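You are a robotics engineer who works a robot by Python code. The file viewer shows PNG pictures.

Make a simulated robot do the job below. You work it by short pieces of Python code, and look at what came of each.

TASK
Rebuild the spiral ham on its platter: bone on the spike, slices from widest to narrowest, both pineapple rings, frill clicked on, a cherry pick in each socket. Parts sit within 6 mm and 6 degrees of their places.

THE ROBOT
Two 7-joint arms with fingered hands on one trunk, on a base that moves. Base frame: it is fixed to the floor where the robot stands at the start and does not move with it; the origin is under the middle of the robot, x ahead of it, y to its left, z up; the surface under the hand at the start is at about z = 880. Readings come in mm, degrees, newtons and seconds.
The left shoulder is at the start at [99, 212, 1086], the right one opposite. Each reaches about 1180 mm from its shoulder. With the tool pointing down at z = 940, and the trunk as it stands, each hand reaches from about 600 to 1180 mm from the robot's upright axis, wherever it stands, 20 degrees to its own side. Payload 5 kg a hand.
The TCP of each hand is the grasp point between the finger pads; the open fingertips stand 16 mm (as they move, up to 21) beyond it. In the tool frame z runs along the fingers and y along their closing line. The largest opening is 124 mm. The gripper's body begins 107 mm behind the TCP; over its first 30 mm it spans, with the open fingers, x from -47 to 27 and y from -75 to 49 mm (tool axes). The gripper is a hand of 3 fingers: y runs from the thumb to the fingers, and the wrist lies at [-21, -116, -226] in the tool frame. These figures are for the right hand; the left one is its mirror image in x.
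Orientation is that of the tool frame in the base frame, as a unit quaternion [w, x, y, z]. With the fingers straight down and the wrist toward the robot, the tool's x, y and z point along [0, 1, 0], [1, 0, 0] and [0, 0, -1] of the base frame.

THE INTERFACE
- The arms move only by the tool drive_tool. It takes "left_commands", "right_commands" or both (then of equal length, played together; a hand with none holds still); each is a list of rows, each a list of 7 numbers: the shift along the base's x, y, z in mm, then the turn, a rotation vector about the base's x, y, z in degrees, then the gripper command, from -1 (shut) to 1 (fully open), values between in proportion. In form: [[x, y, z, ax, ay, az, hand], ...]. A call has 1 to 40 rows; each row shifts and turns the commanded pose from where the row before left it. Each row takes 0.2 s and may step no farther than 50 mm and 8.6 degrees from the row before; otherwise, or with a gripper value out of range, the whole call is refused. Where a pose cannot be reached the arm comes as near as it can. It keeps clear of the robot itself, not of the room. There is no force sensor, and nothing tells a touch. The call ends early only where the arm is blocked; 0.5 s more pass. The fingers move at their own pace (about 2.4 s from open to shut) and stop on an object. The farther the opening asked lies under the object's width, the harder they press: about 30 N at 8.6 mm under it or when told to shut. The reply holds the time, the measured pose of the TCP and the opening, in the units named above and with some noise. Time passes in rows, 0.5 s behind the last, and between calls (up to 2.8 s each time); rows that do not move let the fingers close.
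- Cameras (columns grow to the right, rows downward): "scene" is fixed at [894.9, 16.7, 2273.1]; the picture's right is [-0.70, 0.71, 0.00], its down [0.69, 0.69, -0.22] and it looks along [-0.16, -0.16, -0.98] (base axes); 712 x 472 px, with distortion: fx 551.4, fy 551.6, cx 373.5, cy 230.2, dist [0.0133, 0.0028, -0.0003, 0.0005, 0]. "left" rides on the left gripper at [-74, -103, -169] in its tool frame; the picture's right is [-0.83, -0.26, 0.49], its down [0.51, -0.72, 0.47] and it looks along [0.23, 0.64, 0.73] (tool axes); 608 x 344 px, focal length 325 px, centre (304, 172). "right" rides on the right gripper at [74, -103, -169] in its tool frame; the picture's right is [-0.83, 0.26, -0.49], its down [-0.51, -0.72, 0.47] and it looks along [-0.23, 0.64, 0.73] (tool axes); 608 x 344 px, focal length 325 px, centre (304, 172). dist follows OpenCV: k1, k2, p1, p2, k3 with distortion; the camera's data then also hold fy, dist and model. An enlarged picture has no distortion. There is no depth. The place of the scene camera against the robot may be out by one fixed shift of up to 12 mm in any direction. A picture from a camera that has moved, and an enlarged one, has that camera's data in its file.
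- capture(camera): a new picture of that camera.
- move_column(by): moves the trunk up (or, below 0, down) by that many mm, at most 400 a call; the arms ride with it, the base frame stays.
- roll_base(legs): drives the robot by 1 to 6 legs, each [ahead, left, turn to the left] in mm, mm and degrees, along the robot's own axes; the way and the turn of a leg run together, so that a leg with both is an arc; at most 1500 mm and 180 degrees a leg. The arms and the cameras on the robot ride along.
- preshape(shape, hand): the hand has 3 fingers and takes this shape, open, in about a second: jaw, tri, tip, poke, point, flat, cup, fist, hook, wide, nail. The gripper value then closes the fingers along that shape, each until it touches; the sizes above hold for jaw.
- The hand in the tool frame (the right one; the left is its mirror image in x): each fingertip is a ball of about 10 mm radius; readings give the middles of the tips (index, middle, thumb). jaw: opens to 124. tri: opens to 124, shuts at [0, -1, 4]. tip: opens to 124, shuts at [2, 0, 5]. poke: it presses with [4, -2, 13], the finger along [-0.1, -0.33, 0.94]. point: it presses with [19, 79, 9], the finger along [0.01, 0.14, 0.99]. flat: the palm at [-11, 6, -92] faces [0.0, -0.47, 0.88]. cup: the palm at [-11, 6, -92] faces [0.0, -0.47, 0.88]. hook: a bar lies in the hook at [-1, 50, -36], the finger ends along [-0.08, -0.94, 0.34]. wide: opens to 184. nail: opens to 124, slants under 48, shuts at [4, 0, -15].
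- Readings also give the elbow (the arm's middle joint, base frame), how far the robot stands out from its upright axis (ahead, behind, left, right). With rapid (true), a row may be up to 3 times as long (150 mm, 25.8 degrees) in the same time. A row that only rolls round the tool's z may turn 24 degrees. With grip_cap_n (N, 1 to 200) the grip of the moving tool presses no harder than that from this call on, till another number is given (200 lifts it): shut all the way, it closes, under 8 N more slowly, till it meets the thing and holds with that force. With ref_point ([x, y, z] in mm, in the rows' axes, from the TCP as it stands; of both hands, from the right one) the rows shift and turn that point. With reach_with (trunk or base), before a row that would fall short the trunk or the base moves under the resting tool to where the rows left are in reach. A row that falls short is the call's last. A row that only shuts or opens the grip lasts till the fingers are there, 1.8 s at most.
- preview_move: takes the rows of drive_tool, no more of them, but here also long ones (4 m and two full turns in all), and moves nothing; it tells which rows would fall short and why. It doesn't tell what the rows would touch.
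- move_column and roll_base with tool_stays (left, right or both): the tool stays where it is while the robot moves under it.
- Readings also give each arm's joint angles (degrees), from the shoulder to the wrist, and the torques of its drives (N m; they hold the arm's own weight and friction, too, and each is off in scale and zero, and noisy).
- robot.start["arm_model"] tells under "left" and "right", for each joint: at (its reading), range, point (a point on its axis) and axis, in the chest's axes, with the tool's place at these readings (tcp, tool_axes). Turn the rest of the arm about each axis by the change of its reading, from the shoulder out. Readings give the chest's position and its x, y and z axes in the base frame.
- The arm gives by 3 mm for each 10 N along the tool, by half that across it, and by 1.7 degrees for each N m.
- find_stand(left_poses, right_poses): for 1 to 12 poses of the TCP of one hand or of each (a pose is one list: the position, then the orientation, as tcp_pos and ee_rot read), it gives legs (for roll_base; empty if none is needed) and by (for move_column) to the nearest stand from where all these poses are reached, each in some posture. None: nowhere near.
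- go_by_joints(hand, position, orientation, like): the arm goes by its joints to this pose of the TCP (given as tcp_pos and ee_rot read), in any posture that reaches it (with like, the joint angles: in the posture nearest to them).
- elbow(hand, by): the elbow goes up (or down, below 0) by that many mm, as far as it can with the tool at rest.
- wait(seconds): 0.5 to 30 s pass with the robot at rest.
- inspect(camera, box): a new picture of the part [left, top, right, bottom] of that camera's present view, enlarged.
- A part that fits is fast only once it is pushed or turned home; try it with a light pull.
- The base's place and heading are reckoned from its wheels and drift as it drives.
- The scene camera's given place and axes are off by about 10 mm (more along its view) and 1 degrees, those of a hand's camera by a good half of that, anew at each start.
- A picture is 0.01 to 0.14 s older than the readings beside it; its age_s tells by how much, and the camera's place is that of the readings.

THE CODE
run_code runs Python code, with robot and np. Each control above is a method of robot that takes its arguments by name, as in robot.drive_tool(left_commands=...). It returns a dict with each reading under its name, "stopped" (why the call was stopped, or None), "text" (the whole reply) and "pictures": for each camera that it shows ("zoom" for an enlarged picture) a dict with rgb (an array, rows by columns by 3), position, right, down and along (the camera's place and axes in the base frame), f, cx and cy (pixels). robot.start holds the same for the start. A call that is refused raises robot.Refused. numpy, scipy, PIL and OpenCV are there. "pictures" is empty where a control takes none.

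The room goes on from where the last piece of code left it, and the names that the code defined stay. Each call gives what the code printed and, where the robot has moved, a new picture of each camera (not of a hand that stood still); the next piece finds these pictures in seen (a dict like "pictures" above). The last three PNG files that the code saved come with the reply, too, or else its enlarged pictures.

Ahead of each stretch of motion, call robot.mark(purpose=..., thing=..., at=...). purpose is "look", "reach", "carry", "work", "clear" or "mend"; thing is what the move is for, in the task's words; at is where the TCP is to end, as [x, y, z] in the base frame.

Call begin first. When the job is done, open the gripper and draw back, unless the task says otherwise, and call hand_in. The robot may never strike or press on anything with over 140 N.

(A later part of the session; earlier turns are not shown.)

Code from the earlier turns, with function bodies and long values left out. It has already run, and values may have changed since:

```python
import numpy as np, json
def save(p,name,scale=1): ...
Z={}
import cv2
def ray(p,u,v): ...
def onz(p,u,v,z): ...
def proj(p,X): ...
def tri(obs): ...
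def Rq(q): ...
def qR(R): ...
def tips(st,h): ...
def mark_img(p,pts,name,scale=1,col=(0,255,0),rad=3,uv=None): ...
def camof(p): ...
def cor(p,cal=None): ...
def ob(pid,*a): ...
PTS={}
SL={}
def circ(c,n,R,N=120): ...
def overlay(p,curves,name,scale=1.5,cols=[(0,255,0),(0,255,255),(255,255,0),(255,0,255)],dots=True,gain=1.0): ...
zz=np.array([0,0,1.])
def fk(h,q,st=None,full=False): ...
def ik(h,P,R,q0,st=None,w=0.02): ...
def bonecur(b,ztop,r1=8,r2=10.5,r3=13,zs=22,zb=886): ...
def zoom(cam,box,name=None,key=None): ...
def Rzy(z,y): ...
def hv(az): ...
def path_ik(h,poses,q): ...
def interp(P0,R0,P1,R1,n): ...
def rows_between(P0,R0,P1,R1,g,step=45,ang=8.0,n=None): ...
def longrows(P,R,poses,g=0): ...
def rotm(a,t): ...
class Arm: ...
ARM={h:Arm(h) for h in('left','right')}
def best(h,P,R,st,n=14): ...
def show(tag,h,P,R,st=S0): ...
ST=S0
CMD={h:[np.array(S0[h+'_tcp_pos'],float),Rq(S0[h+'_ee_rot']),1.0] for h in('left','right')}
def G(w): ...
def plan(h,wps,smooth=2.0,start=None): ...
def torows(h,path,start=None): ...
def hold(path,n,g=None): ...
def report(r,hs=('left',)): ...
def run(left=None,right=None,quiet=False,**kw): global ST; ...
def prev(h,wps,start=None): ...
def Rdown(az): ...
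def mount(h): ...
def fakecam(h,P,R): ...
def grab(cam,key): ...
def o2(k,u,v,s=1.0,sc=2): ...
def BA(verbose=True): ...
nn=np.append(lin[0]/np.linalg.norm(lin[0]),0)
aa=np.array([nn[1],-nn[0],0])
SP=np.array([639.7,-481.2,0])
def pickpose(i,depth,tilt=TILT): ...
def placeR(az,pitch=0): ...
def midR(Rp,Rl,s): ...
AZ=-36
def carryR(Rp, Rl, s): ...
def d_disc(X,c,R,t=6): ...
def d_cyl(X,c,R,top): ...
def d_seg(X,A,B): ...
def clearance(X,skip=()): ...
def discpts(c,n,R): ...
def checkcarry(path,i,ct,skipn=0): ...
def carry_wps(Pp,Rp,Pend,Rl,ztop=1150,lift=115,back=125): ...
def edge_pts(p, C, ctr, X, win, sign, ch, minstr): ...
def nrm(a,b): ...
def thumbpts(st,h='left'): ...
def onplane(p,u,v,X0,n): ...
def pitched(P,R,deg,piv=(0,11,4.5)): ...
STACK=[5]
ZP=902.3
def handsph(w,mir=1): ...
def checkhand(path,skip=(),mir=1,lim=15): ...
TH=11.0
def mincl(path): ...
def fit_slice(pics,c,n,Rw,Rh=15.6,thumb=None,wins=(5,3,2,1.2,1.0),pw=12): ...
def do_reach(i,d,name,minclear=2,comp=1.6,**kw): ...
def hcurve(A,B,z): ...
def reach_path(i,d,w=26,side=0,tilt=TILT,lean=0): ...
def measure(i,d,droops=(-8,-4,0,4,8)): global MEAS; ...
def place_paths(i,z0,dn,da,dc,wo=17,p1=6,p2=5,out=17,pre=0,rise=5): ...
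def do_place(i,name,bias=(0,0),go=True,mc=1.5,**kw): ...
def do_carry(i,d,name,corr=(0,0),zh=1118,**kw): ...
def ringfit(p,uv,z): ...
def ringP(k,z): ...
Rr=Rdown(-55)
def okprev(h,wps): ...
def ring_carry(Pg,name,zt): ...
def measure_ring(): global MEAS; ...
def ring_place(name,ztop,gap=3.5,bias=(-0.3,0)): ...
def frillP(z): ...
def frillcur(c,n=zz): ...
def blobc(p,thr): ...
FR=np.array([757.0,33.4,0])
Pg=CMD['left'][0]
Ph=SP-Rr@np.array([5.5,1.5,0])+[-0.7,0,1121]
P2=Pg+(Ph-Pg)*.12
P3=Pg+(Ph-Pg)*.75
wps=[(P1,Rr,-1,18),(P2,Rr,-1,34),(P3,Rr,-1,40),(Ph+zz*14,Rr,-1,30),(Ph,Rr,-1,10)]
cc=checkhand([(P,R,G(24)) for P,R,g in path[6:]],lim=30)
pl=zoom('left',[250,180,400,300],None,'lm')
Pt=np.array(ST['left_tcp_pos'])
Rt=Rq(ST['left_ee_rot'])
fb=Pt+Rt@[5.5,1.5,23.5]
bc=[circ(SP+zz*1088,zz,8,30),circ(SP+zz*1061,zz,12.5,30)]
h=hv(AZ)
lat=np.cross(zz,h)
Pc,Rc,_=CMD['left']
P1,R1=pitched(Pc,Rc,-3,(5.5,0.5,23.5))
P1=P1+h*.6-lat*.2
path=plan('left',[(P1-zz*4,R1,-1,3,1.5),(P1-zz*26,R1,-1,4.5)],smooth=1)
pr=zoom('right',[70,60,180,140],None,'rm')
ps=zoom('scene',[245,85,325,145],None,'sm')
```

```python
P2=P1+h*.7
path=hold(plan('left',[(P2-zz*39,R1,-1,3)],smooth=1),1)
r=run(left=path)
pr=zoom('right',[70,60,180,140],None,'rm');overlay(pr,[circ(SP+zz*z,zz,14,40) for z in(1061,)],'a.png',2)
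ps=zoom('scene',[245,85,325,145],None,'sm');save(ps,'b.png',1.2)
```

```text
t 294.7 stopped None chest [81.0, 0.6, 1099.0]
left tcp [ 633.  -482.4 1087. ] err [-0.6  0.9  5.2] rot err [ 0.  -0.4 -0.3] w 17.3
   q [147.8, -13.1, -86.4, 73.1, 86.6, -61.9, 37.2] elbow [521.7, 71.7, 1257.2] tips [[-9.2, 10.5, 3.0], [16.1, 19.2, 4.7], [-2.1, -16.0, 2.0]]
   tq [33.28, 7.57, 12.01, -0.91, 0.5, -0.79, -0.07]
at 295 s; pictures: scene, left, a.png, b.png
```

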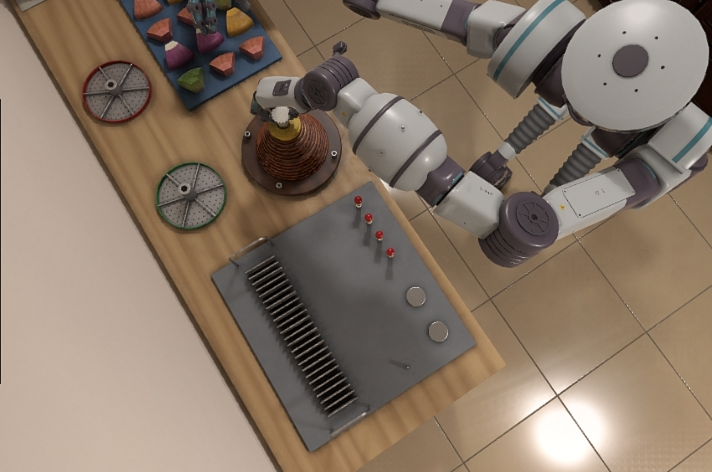

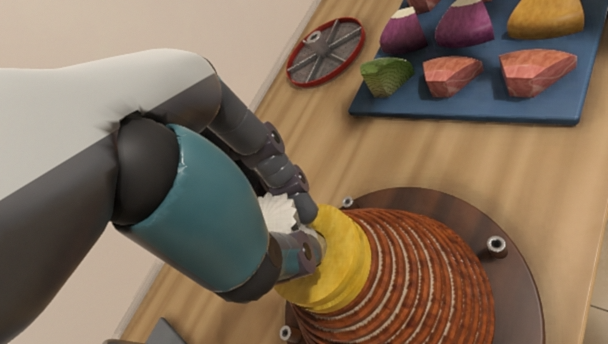

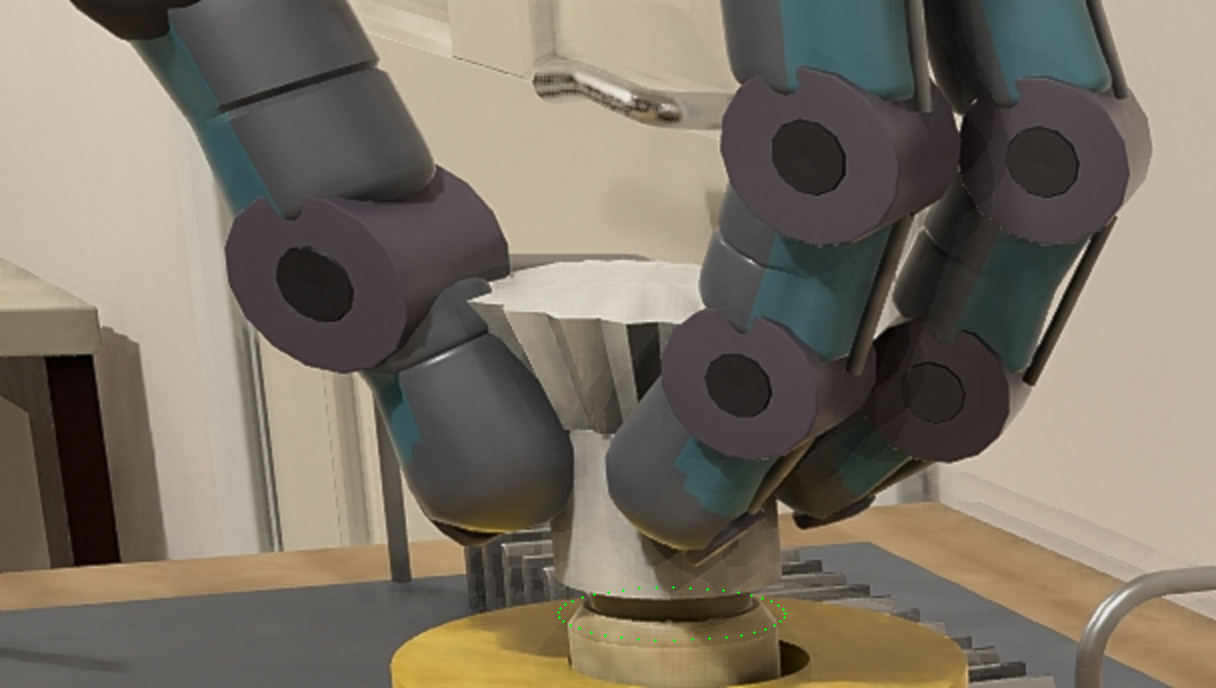

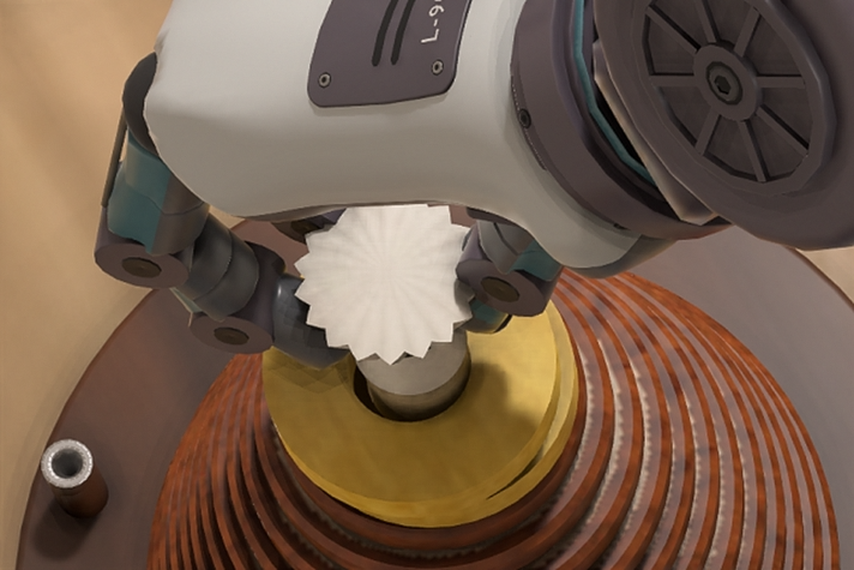

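```python
Z['f_a']=Z['rm']
path=hold(plan('left',[(P2-zz*44,R1,-1,2.5)],smooth=.5),1)
r=run(left=path)
pr=zoom('right',[70,60,180,140],None,'rm');overlay(pr,[circ(SP+zz*z,zz,14,40) for z in(1061,)],'a.png',2)
```

```text
t 295.9 stopped None chest [81.6, -0.2, 1099.3]
left tcp [ 632.4 -483.1 1084.5] err [-1.2  0.2  7.7] rot err [ 0.2 -0.5 -0.2] w 15.5
   q [147.6, -13.2, -86.5, 73.2, 86.3, -61.8, 37.4] elbow [522.9, 70.0, 1255.0] tips [[-8.9, 9.0, 1.6], [16.9, 19.8, 4.8], [-2.1, -15.0, 2.6]]
   tq [29.81, 7.52, 7.67, -1.12, 0.73, -1.14, -0.08]
at 296 s; pictures: scene, a.png
```

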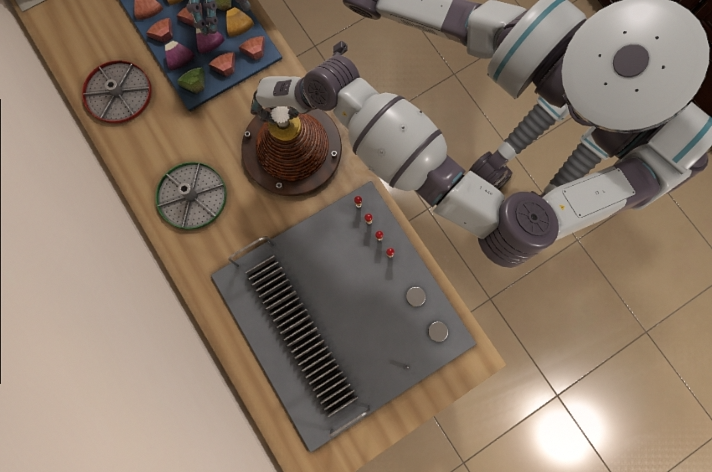

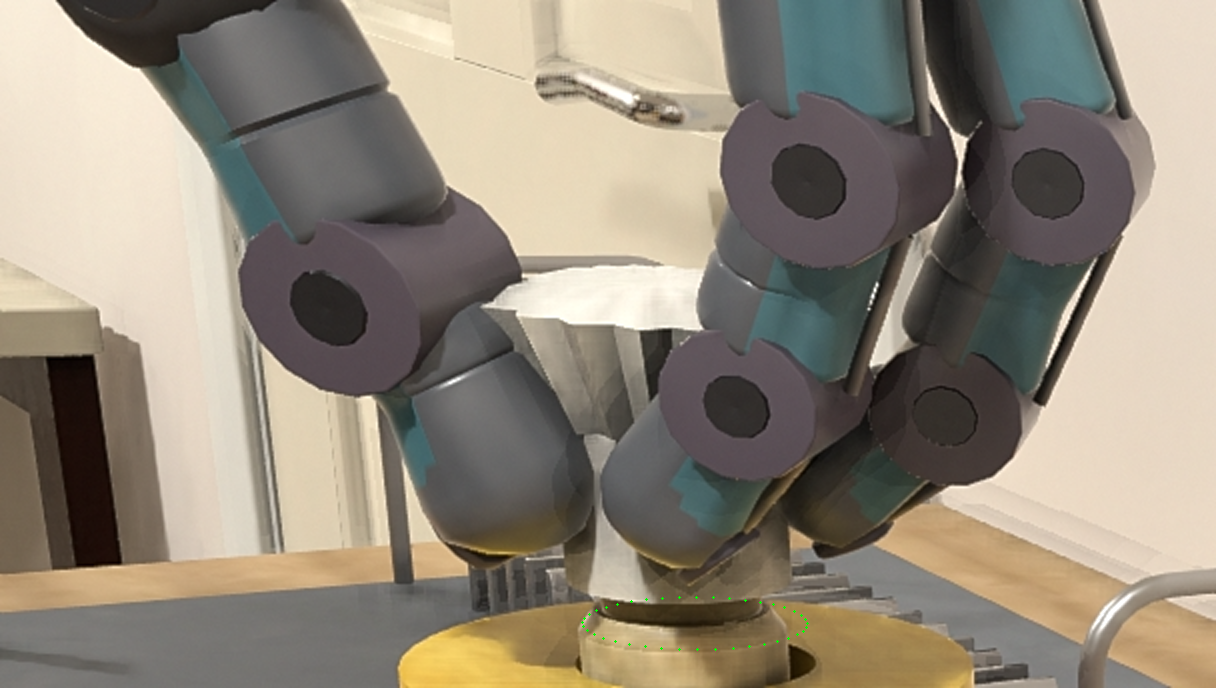

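```python
Z['f_b']=Z['rm']
robot.mark(purpose='work',thing='light pull on the frill',at=list(map(float,P2-zz*31)))
path=hold(plan('left',[(P2-zz*31,R1,-1,3.5)],smooth=.5),1)
r=run(left=path,grip_cap_n=16)
pr=zoom('right',[70,60,180,140],None,'rm');overlay(pr,[circ(SP+zz*z,zz,14,40) for z in(1061,)],'a.png',2)
ps=zoom('scene',[245,85,325,145],None,'sm');save(ps,'b.png',1.2)
```

```text
t 297.6 stopped None chest [83.2, -0.3, 1095.9]
left tcp [ 633.1 -483.4 1088.9] err [-0.5 -0.1 -0.9] rot err [ 0.2 -0.2 -0.1] w 16.2
   q [148.7, -13.4, -86.7, 72.5, 87.8, -62.0, 36.8] elbow [521.1, 66.2, 1261.3] tips [[-8.6, 10.3, 3.1], [16.4, 19.9, 6.1], [-1.6, -15.8, 3.2]]
   tq [41.77, 13.34, 18.89, -4.93, -0.31, 1.29, 0.06]
at 298 s; pictures: scene, left, a.png, b.png
```

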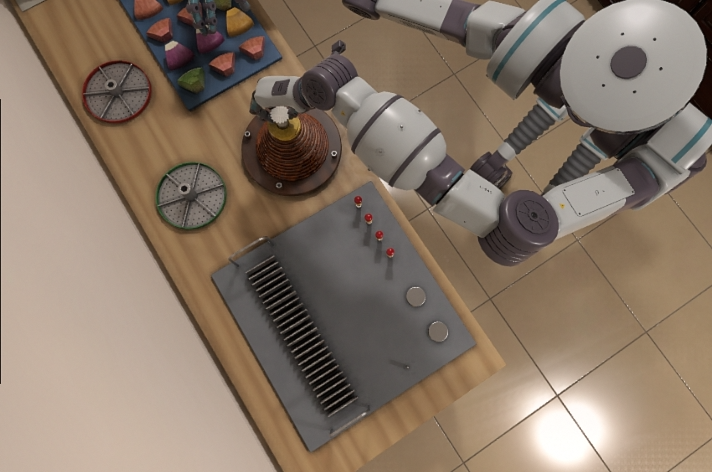

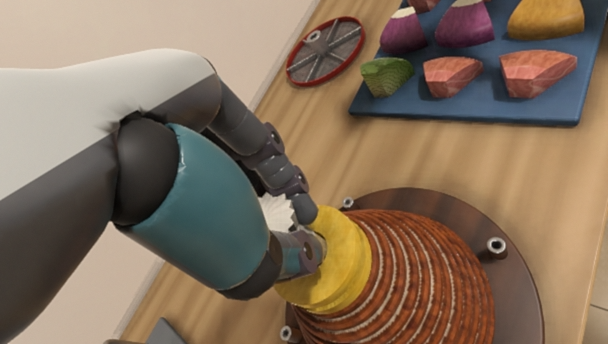

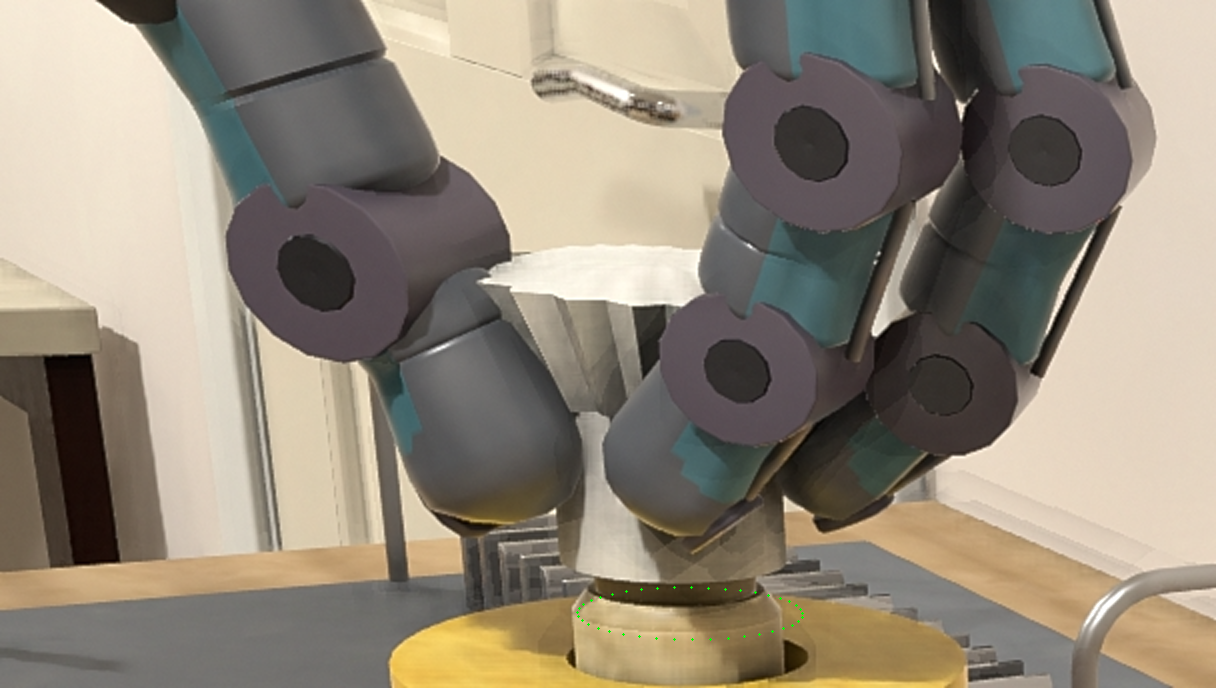

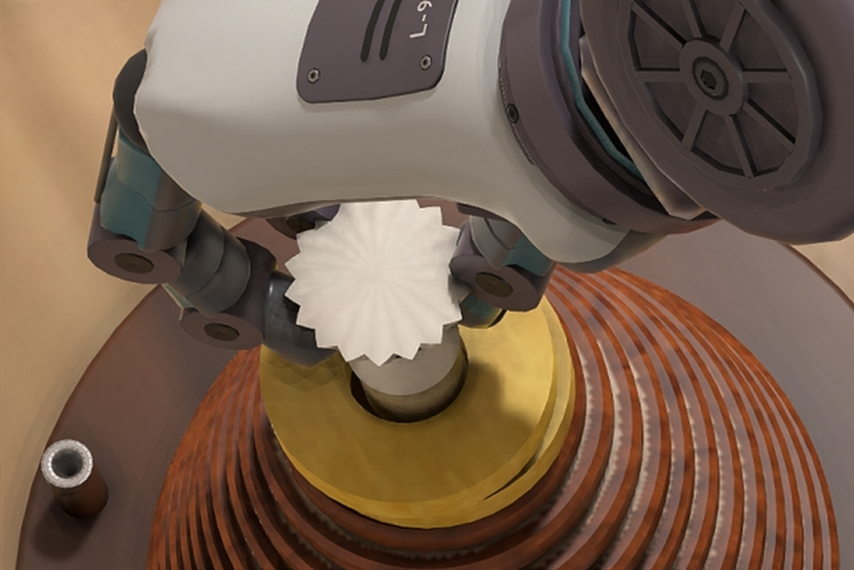

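```python
robot.mark(purpose='work',thing='seat the bone with its frill',at=list(map(float,P2-zz*37)))
r=run(left=hold(plan('left',[(P2-zz*37.5,R1,-1,3)],smooth=.5),1))
Pc=CMD['left'][0]
robot.mark(purpose='clear',thing='frill',at=list(map(float,Pc+zz*60)))
Pn=Pc+zz*2.5
path=[(Pn,R1,G(40)),(Pn,R1,G(62)),(Pn,R1,G(62)),(Pn,R1,G(62))]+plan('left',[(Pn+zz*52,R1,G(62),18)],smooth=1.5,start=(Pn,R1,G(62)))
r=run(left=path,grip_cap_n=200)
pr=zoom('right',[70,60,180,140],None,'rm');overlay(pr,[circ(SP+zz*z,zz,14,40) for z in(1061,)],'a.png',2)
pr=zoom('right',[10,80,260,335],None,'rm2');save(pr,'b.png',2)
```

```text
t 298.7 stopped None chest [82.1, -0.1, 1095.5]
left tcp [ 632.6 -483.9 1086.4] err [-1.  -0.6  3.1] rot err [-0.  -0.3 -0.2] w 13.8
   q [148.5, -13.1, -86.7, 73.0, 87.3, -61.8, 37.1] elbow [517.8, 68.2, 1256.0] tips [[-7.2, 9.1, 3.0], [16.4, 19.9, 6.1], [-1.6, -15.8, 3.2]]
   tq [35.64, 10.49, 14.42, -3.64, 0.24, -0.02, -0.07]
t 302.4 stopped None chest [82.5, -0.2, 1095.9]
left tcp [ 633.8 -483.7 1137.8] err [ 0.2 -0.4 -0. ] rot err [ 0.2 -0.1 -0.2] w 60.6
   q [151.0, -14.1, -83.5, 68.6, 90.5, -65.1, 33.4] elbow [510.7, 61.5, 1277.5] tips [[-7.4, 40.6, 4.5], [15.0, 41.1, 4.5], [0.4, -41.7, 3.1]]
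   tq [38.68, 11.42, 15.75, -4.07, -0.24, 1.03, 0.17]
at 302 s; pictures: scene, left, a.png, b.png
```

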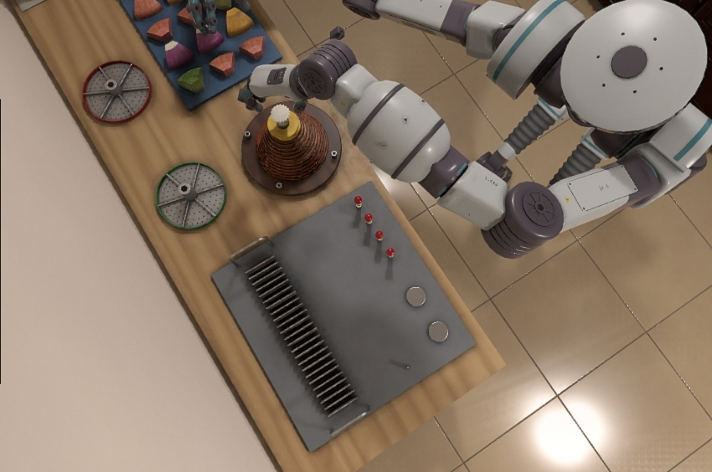

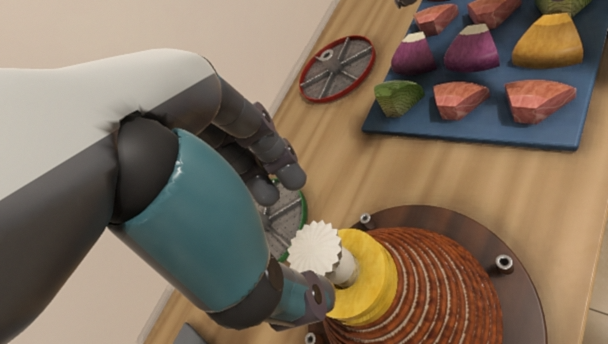

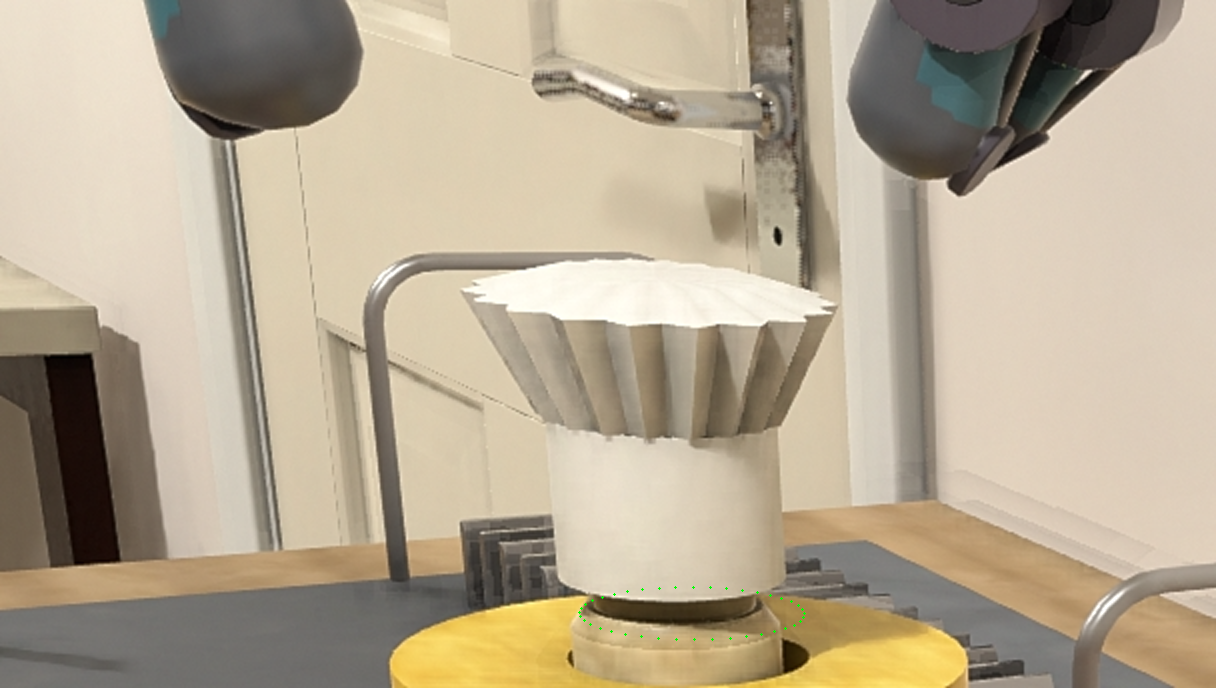

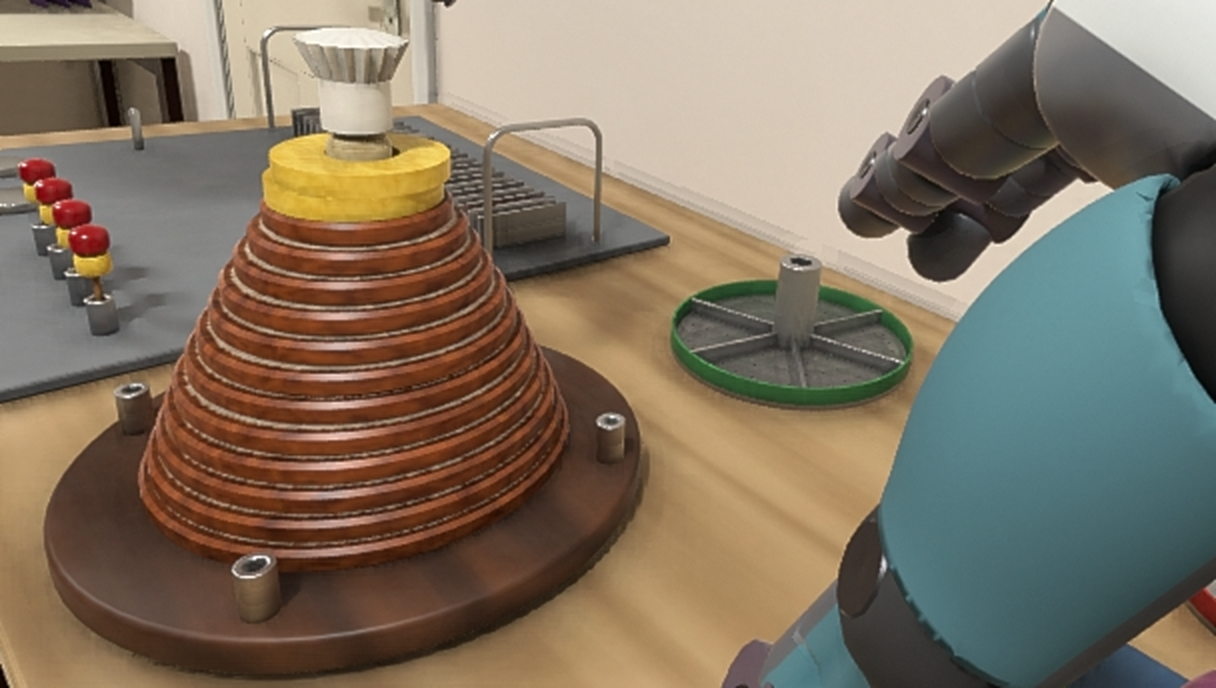

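```python
ps=zoom('scene',[335,185,415,264],None,'sp2');pr=zoom('right',[0,135,100,205],None,'rp2')
def redblobs(p,amin=200):
    im=p['rgb'].astype(float);m=((im[...,0]>1.9*im[...,1]+12)&(im[...,0]>1.7*im[...,2])&(im[...,1]<im[...,2]*1.25+4)).astype(np.uint8)
    m=cv2.morphologyEx(m,cv2.MORPH_OPEN,np.ones((3,3)));out=[]
    for c in cv2.findContours(m,0,1)[0]:
        hl=cv2.convexHull(c);M=cv2.moments(hl)
        if M['m00']>amin: out.append((M['m10']/M['m00'],M['m01']/M['m00'],M['m00']))
    return sorted(out,key=lambda t:t[1])
bs=redblobs(ps);bl=redblobs(Z['lch']);br=redblobs(pr);print(bs,bl,br)
print('4',tri([(cor(ps),*bs[3][:2]),(cor(Z['lch']),*bl[-1][:2])]),'3',tri([(cor(ps),*bs[2][:2]),(cor(Z['lch']),*bl[-2][:2])]))
print('holder4 top',tri([(cor(Z['lch']),509/2,551/2),(cor(ps),446,421)]))
CH=[onz(cor(ps),*b[:2],950) for b in bs];print(CH)
def pickcur(c,n=zz,L=59):
    c=np.array(c);return [np.vstack([circ(c+n*4,n,10,30),circ(c-n*5,n,10,30)]),np.vstack([circ(c-n*11,n,9,30),circ(c-n*20,n,9,30)]),c-np.outer(np.linspace(20,L,15),n)]
cur=sum([pickcur(c)+[circ([c[0],c[1],907],zz,7,30)] for c in CH],[])
overlay(pr,cur,'a.png',2);overlay(Z['lch'],cur,'b.png',2);overlay(ps,cur,'c.png',1.5)
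STK=[(SL[i]['R'],ZP+TH*(j+1)) for j,i in enumerate(STACK)]
def ham_clear(P,R,w,mir):
    S=handsph(w,mir);X=P+S[:,:3]@R.T
    return round(min((d_cyl(X,SP,r+3,z)-S[:,3]).min() for r,z in STK+[(36,1054),(22,1109)]),1)
for nm,h_,azs in(('sA','left',(-40,-58,-75)),('sC','left',(-110,-125,-148)),('sC','right',(15,32,50)),('sB','right',(15,32,50)),('sD','right',(-58,-40,105,122))):
    mir=1 if h_=='left' else -1
    for az in azs:
        R=Rdown(az);P=PTS[nm]*[1,1,0]+zz*967-R@[4*mir,-1,0]
        q,e=ARM[h_].ik(P,R,ST[h_+'_joint angles'],ST,center=8)
        print(nm,h_,az,ham_clear(P,R,36,mir),np.round(q),round(e,1))
```

```text
[(254.12376037239423, 88.88595426027119, 1647.0), (316.43202811244976, 195.24116465863452, 1660.0), (381.6018463371054, 298.2953146714314, 1679.0), (447.6548926486593, 401.41495992876224, 1684.5)] [(269.53499330655956, 68.99919678714859, 3112.5), (206.13456845460428, 194.17470989591115, 3346.5)] [(118.03011445993901, 108.006310291398, 13338.0)]
4 (array([666.8, -99.3, 952.1]), [0.4, 0.4]) 3 (array([ 655.3, -147.8,  951.8]), [0.6, 0.6])
holder4 top (array([666. , -98.1, 912.6]), [0.3, 0.3])
[array([ 628.6, -247. ,  950. ]), array([ 642.5, -197.3,  950. ]), array([ 654.5, -148.3,  950. ]), array([666.1, -99.7, 950. ])]
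sA left -40 16.4 [130. -10. -81.  71.  66. -72.  44.] 0.0
sA left -58 17.3 [128.  -9. -78.  69.  74. -67.  21.] 0.0
sA left -75 8.5 [126. -10. -75.  64.  85. -66.  -2.] 0.0
sC left -110 -0.8 [123.  -5. -73.  83.  99. -73. -24.] 0.0
sC left -125 6.0 [123.  -7. -72.  77. 107. -79. -41.] 0.0
sC left -148 17.5 [125. -13. -74.  66. 117. -90. -66.] 0.0
sC right 15 8.9 [ 43.  87.  11. 131.  83. -73.  28.] 0.0
sC right 32 17.6 [ 45.  85.  10. 127.  93. -71.   6.] 0.0
sC right 50 24.1 [ 59.  83.  -4. 122. 104. -74. -15.] 0.0
sB right 15 17.2 [ 74.  80. -17.  99.  86. -75.  -2.] 0.0
sB right 32 16.9 [ 79.  77. -20.  93.  95. -80. -22.] 0.0
sB right 50 7.8 [ 88.  75. -28.  86. 104. -87. -42.] 0.0
sD right -58 17.2 [  10.   85.   45.  130.   60. -107.   85.] 0.0
sD right -40 8.1 [  3.  80.  55. 131.  62. -98.  66.] 0.0
sD right 105 9.2 [  84.   85.  -31.   97.  127. -106.  -83.] 0.0
sD right 122 17.9 [ 107.   82.  -55.   95.  127. -115.  -96.] 0.0
at 302 s; pictures: a.png, b.png, c.png
```

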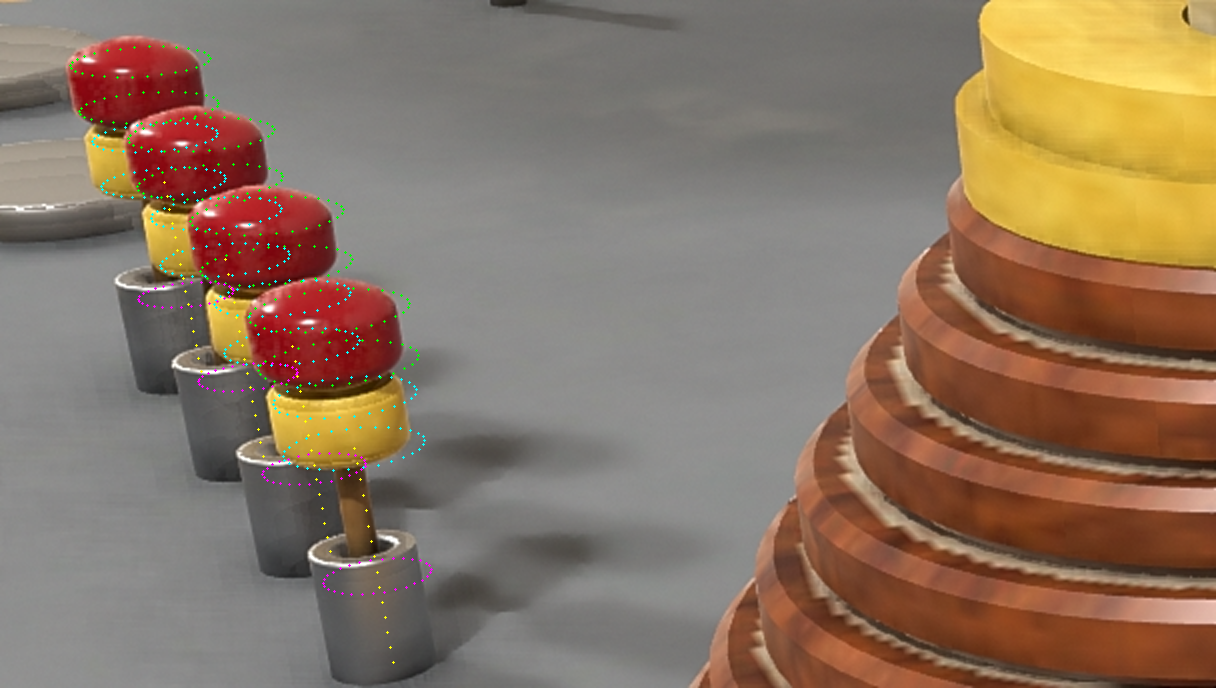

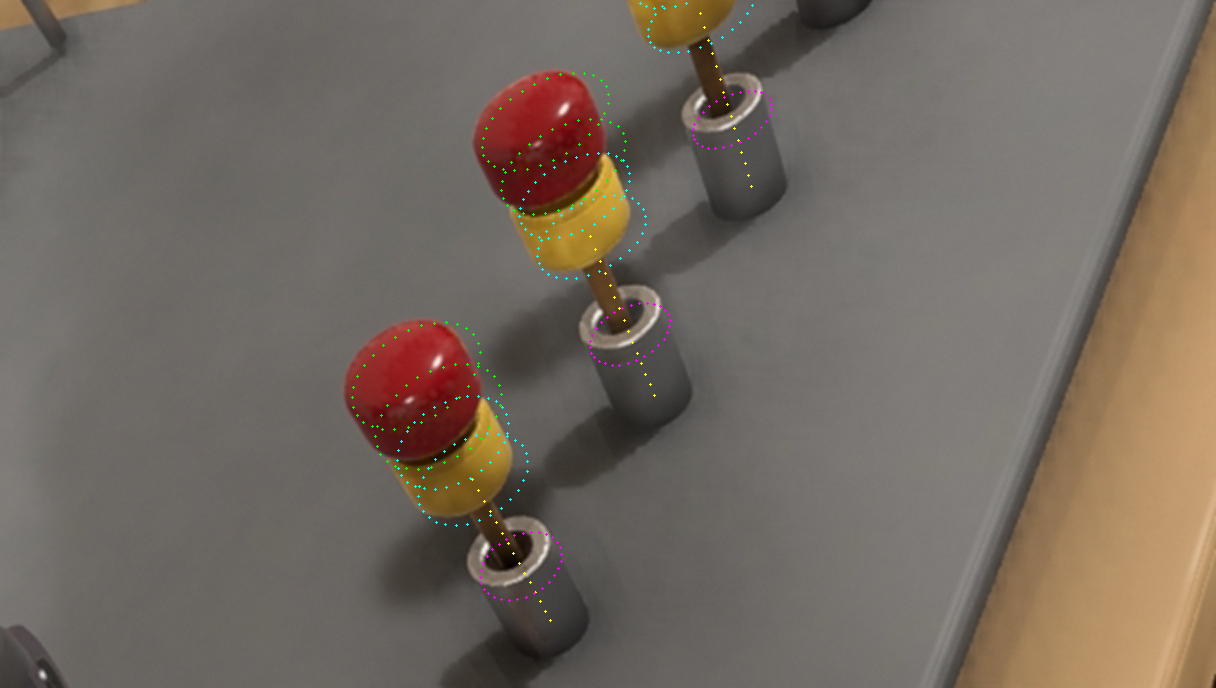

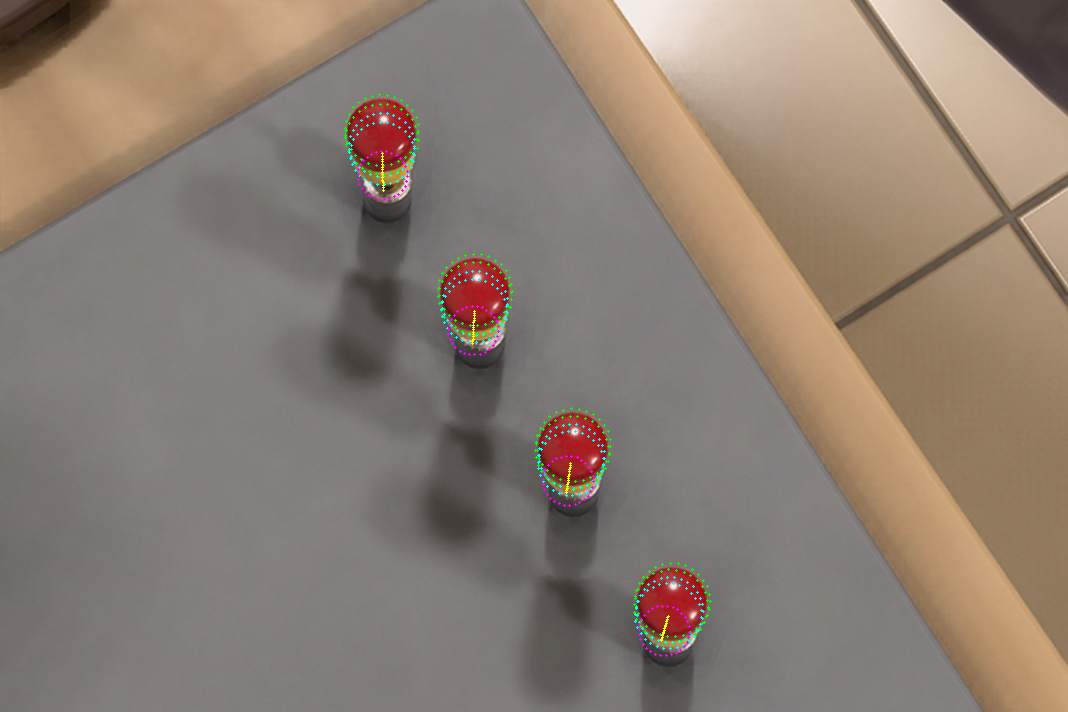

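```python
CH=[onz(cor(ps),*b[:2],951.5) for b in bs];PICKS={0,1,2,3}
def clear2(path,hand,skip=(),w=None,lim=20):
    mir=1 if hand=='left' else -1;worst={}
    for k,(P,R,g) in enumerate(path):
        S=handsph(w if g==-1 and w else (g+1)*62,mir);X=P+S[:,:3]@R.T
        d={'ham':min((d_cyl(X,SP,r+3,z)-S[:,3]).min() for r,z in STK+[(36,1054),(22,1109),(127,ZP)])}
        for j in PICKS-set(skip): d[f'pick{j}']=(d_cyl(X,CH[j],10,959)-S[:,3]).min()
        for nm,c in PLACED.items(): d[nm]=(d_cyl(X,c,10,973)-S[:,3]).min()
        for a,v in d.items():
            if v<worst.get(a,(1e9,))[0]:worst[a]=(round(float(v),1),k)
    return {a:v for a,v in worst.items() if v[0]<lim}
PLACED={}
Rk=Rdown(-20)
def gP(c,z,R,mir=1): return np.array([c[0],c[1],z])-R@np.array([4.3*mir,-1.5,0])
Pc,Rc,_=CMD['left'];Pe=gP(CH[3],982,Rk)
Pm=Pc+(Pe-Pc)*.3;Pm[2]=1138;P2=Pe+(Pc-Pe)*.05;P2[2]=1020
wps=[(Pm,midR(Rc,Rk,.3),G(42),40),(P2,Rk,G(42),42),(Pe,Rk,G(42),18)]
path=plan('left',wps);cc=clear2(path,'left');print(len(path),cc,clear2([(gP(CH[3],948,Rk),Rk,G(38))],'left'));okprev('left',wps+[(gP(CH[3],948,Rk),Rk)])
assert min([v[0] for v in cc.values()]+[99])>8
robot.mark(purpose='reach',thing='first cherry pick',at=list(map(float,gP(CH[3],948,Rk))))
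r=run(left=path)
pl=zoom('left',[250,180,430,320],None,'lp');overlay(pl,pickcur(CH[3])+[tips(ST,'left')],'a.png',2)
b=redblobs(pl);print(b);Pt=np.array(ST['left_tcp_pos']);Rt=Rq(ST['left_ee_rot'])
for x in b: print(Rt.T@(onz(cor(pl),*x[:2],951.5)-Pt))
```

```text
14 {'ham': (15.0, 1), 'pick3': (18.4, 13)} {'pick3': (8.3, 0)}
every row is in reach
t 305.6 stopped None chest [82.4, -0.2, 1095.2]
left tcp [ 663.6 -105.5  984. ] err [-2.7 -1.3  2. ] rot err [-0.1 -0.3  0. ] w 42.4
   q [149.8, 26.4, -99.0, 116.9, 73.3, -70.4, 76.4] elbow [509.6, 393.1, 1256.2] tips [[-8.1, 29.7, 5.7], [15.1, 30.1, 4.1], [0.2, -31.2, 3.2]]
   tq [39.1, 0.6, 18.0, -4.95, -0.63, 0.14, -0.19]
[(377.30484076433123, 64.6856475583864, 3925.0), (234.09603524229075, 162.7542829172785, 3405.0)]
[-44.    7.6  32.5]
[ 5.4  2.3 32.5]
at 306 s; pictures: scene, left, a.png
```

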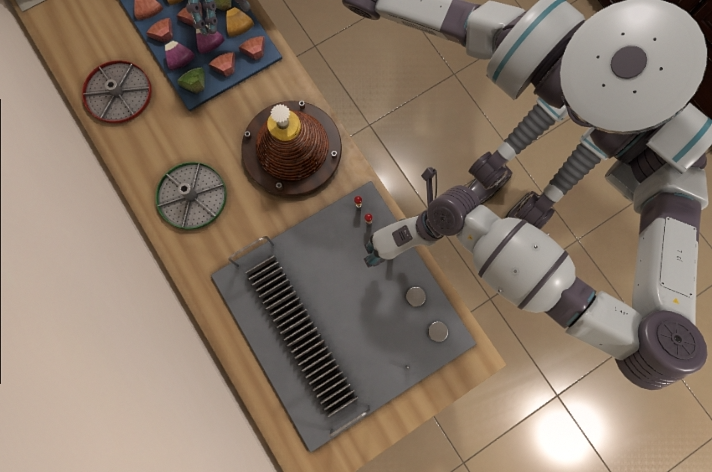

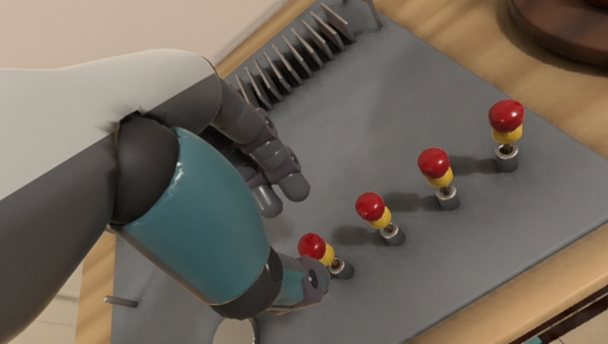

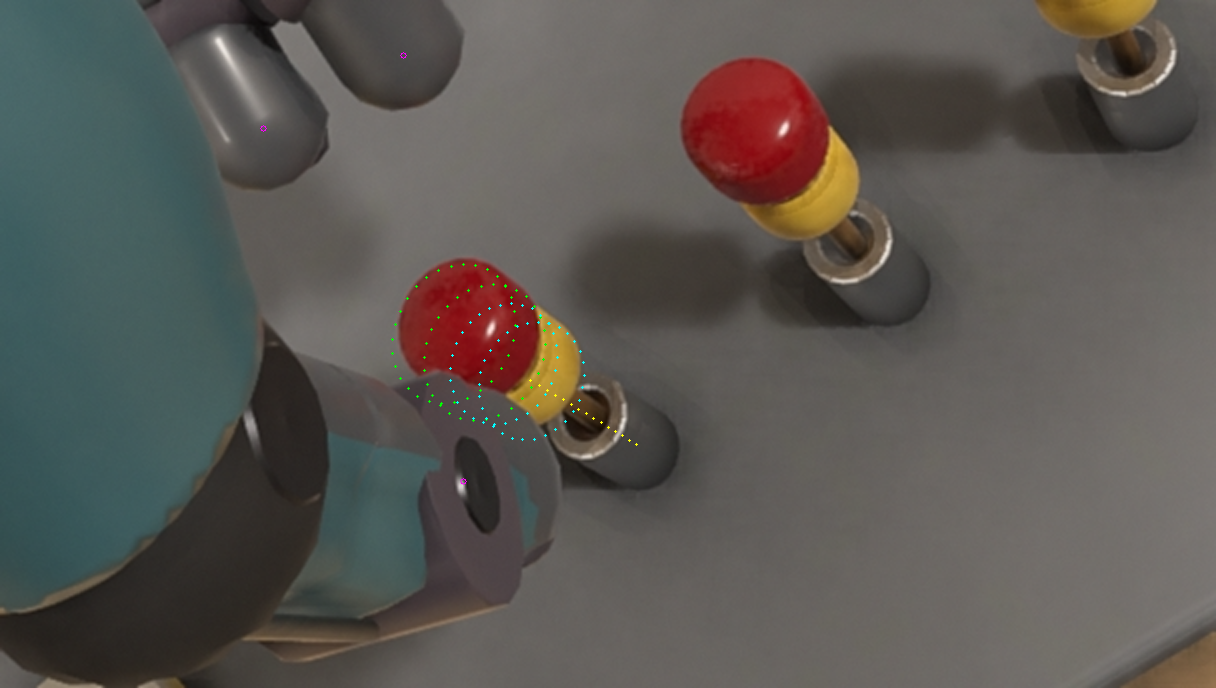

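```python
Pg=CMD['left'][0]+Rk@np.array([0.5,1.7,0]);Pg[2]=947.8
path=plan('left',[(Pg,Rk,G(34),10)],smooth=1.5);path=hold(hold(path,1),2,-1)
r=run(left=path,grip_cap_n=10)
pl=zoom('left',[250,180,430,320],None,'lp');overlay(pl,pickcur(CH[3])+[tips(ST,'left')],'a.png',2)
pr=zoom('right',[0,115,80,185],None,'rp');save(pr,'b.png',2)
```

```text
t 309.1 stopped None chest [81.7, -1.3, 1100.5]
left tcp [ 667.2 -103.8  947.4] err [-0.9  0.5 -0.4] rot err [-0.1 -0.3  0. ] w 6.2
   q [146.7, 26.2, -101.0, 117.5, 68.9, -69.2, 78.3] elbow [519.1, 394.7, 1237.8] tips [[-8.1, 7.2, 4.9], [15.0, 13.1, 5.1], [-1.2, -16.3, 3.4]]
   tq [40.06, -0.07, 18.65, -4.8, -0.93, 0.15, 0.06]
at 309 s; pictures: scene, left, a.png, b.png
```

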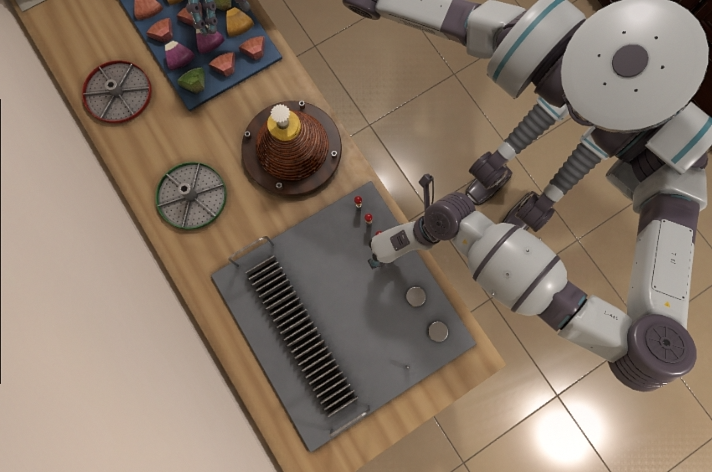

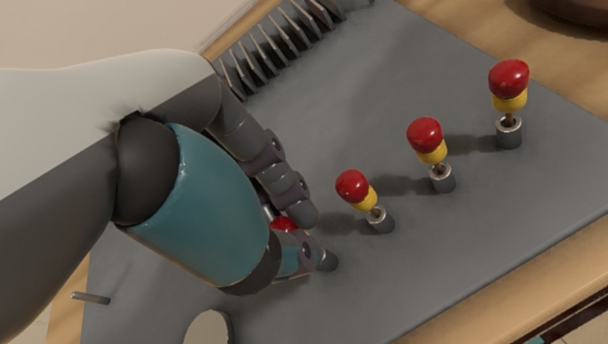

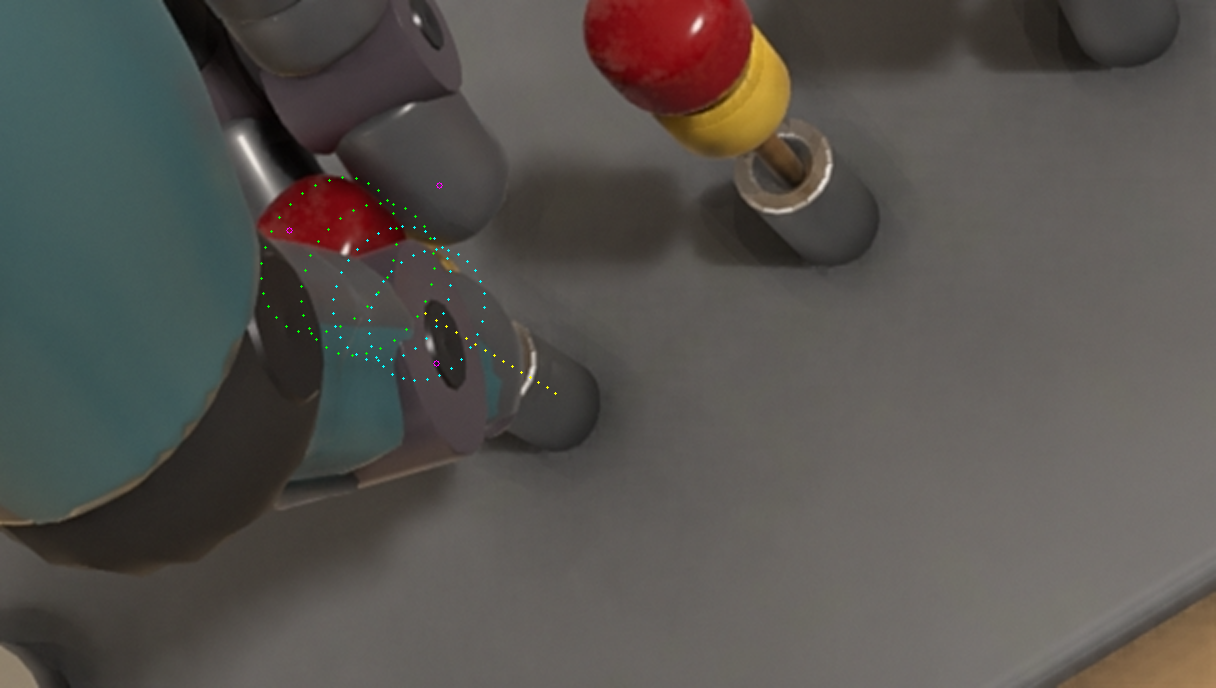

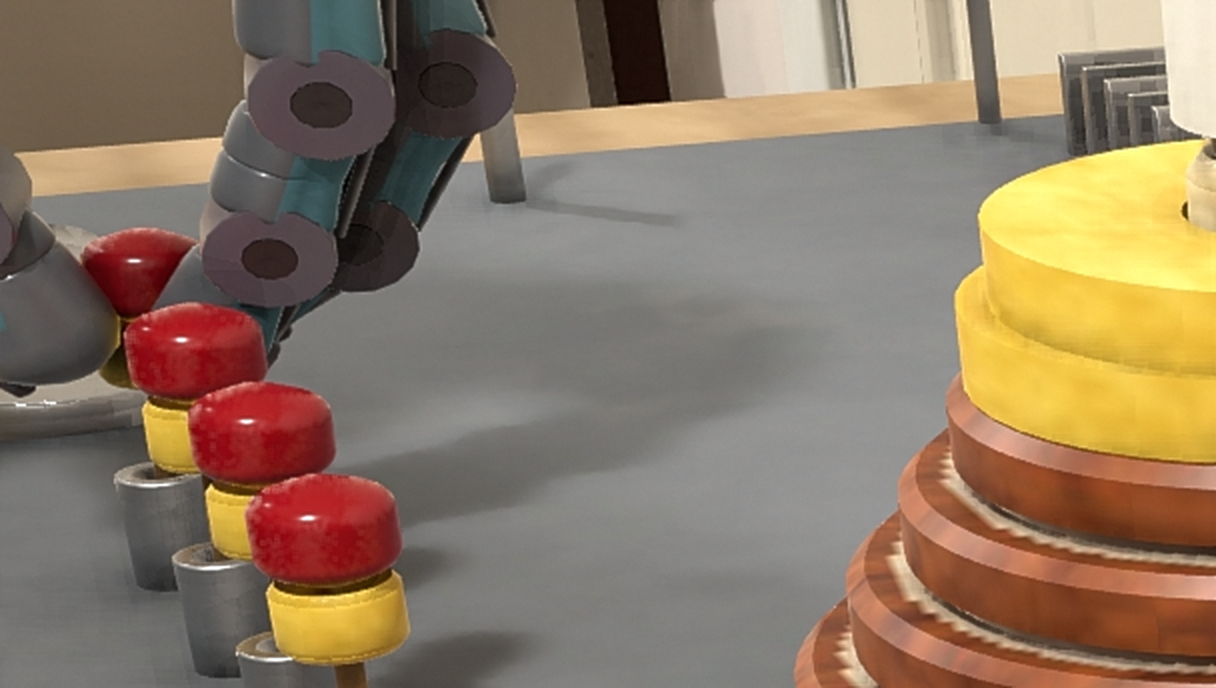

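```python
PICKS.discard(3)
Pg=CMD['left'][0];Ra=Rdown(-55);tipT=np.array([5.5,-0.5,57.])
Ph=PTS['sA']+zz*12-Ra@tipT
P1=Pg+zz*32;P2=Pg+zz*66+aa*18-nn*10;P3=Ph+zz*26+nn*25+aa*3
wps=[(P1,Rk,-1,12),(P2,Rk,-1,26),(P3,Ra,-1,36,6),(Ph+zz*10,Ra,-1,18),(Ph,Ra,-1,8)]
path=plan('left',wps,smooth=2);cc=clear2(path,'left',w=8,lim=30);print(len(path),cc);okprev('left',wps+[(Ph-zz*32,Ra)])
assert min([v[0] for v in cc.values()]+[99])>8
robot.mark(purpose='carry',thing='first cherry pick into its socket',at=list(map(float,Ph-zz*31)))
r=run(left=path)
def around(cam,X,hw,key):
    st=ST
    p=robot.capture(camera=cam)['pictures'][cam];p['cam']=cam
    u,v=proj(cor(p),X)[0];H,W=p['rgb'].shape[:2];hh=hw*H/W
    u=np.clip(u,hw,W-hw);v=np.clip(v,hh,H-hh)
    return zoom(cam,[u-hw,v-hh,u+hw,v+hh],None,key)
def look_pick(hand,sock,cams):
    Pt=np.array(ST[hand+'_tcp_pos']);Rt=Rq(ST[hand+'_ee_rot']);tip=Pt+Rt@tipT
    cur=[np.array([tip]),circ(PTS[sock],zz,7,30),np.array([PTS[sock]])]
    for cam,nm in zip(cams,'abc'):
        p=around(cam,(tip+PTS[sock])/2+zz*(10 if cam!=hand else 0),50 if cam!='scene' else 40,'k_'+cam);overlay(p,cur,nm+'.png',2 if cam!='scene' else 1.5)
    print('nominal tip',tip,'socket',PTS[sock])
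look_pick('left','sA',['left','scene'])
```

```text
18 {'ham': (23.2, 17), 'pick2': (18.5, 0)}
every row is in reach
t 313.1 stopped None chest [83.4, 0.3, 1094.3]
left tcp [ 735.1 -423.2  993.3] err [2.  1.2 1.4] rot err [-0.1 -0.3 -0.2] w 5.2
   q [140.2, -8.4, -91.1, 68.9, 88.0, -58.1, 26.6] elbow [552.0, 105.7, 1192.3] tips [[-8.1, 5.5, 3.8], [15.0, 13.1, 5.1], [0.0, -15.1, 2.8]]
   tq [44.14, 6.58, 17.69, -3.06, 0.01, 1.07, -0.01]
nominal tip [ 739.6 -419.8  936.3] socket [ 737.3 -420.9  922.9]
at 313 s; pictures: scene, left, a.png, b.png
```

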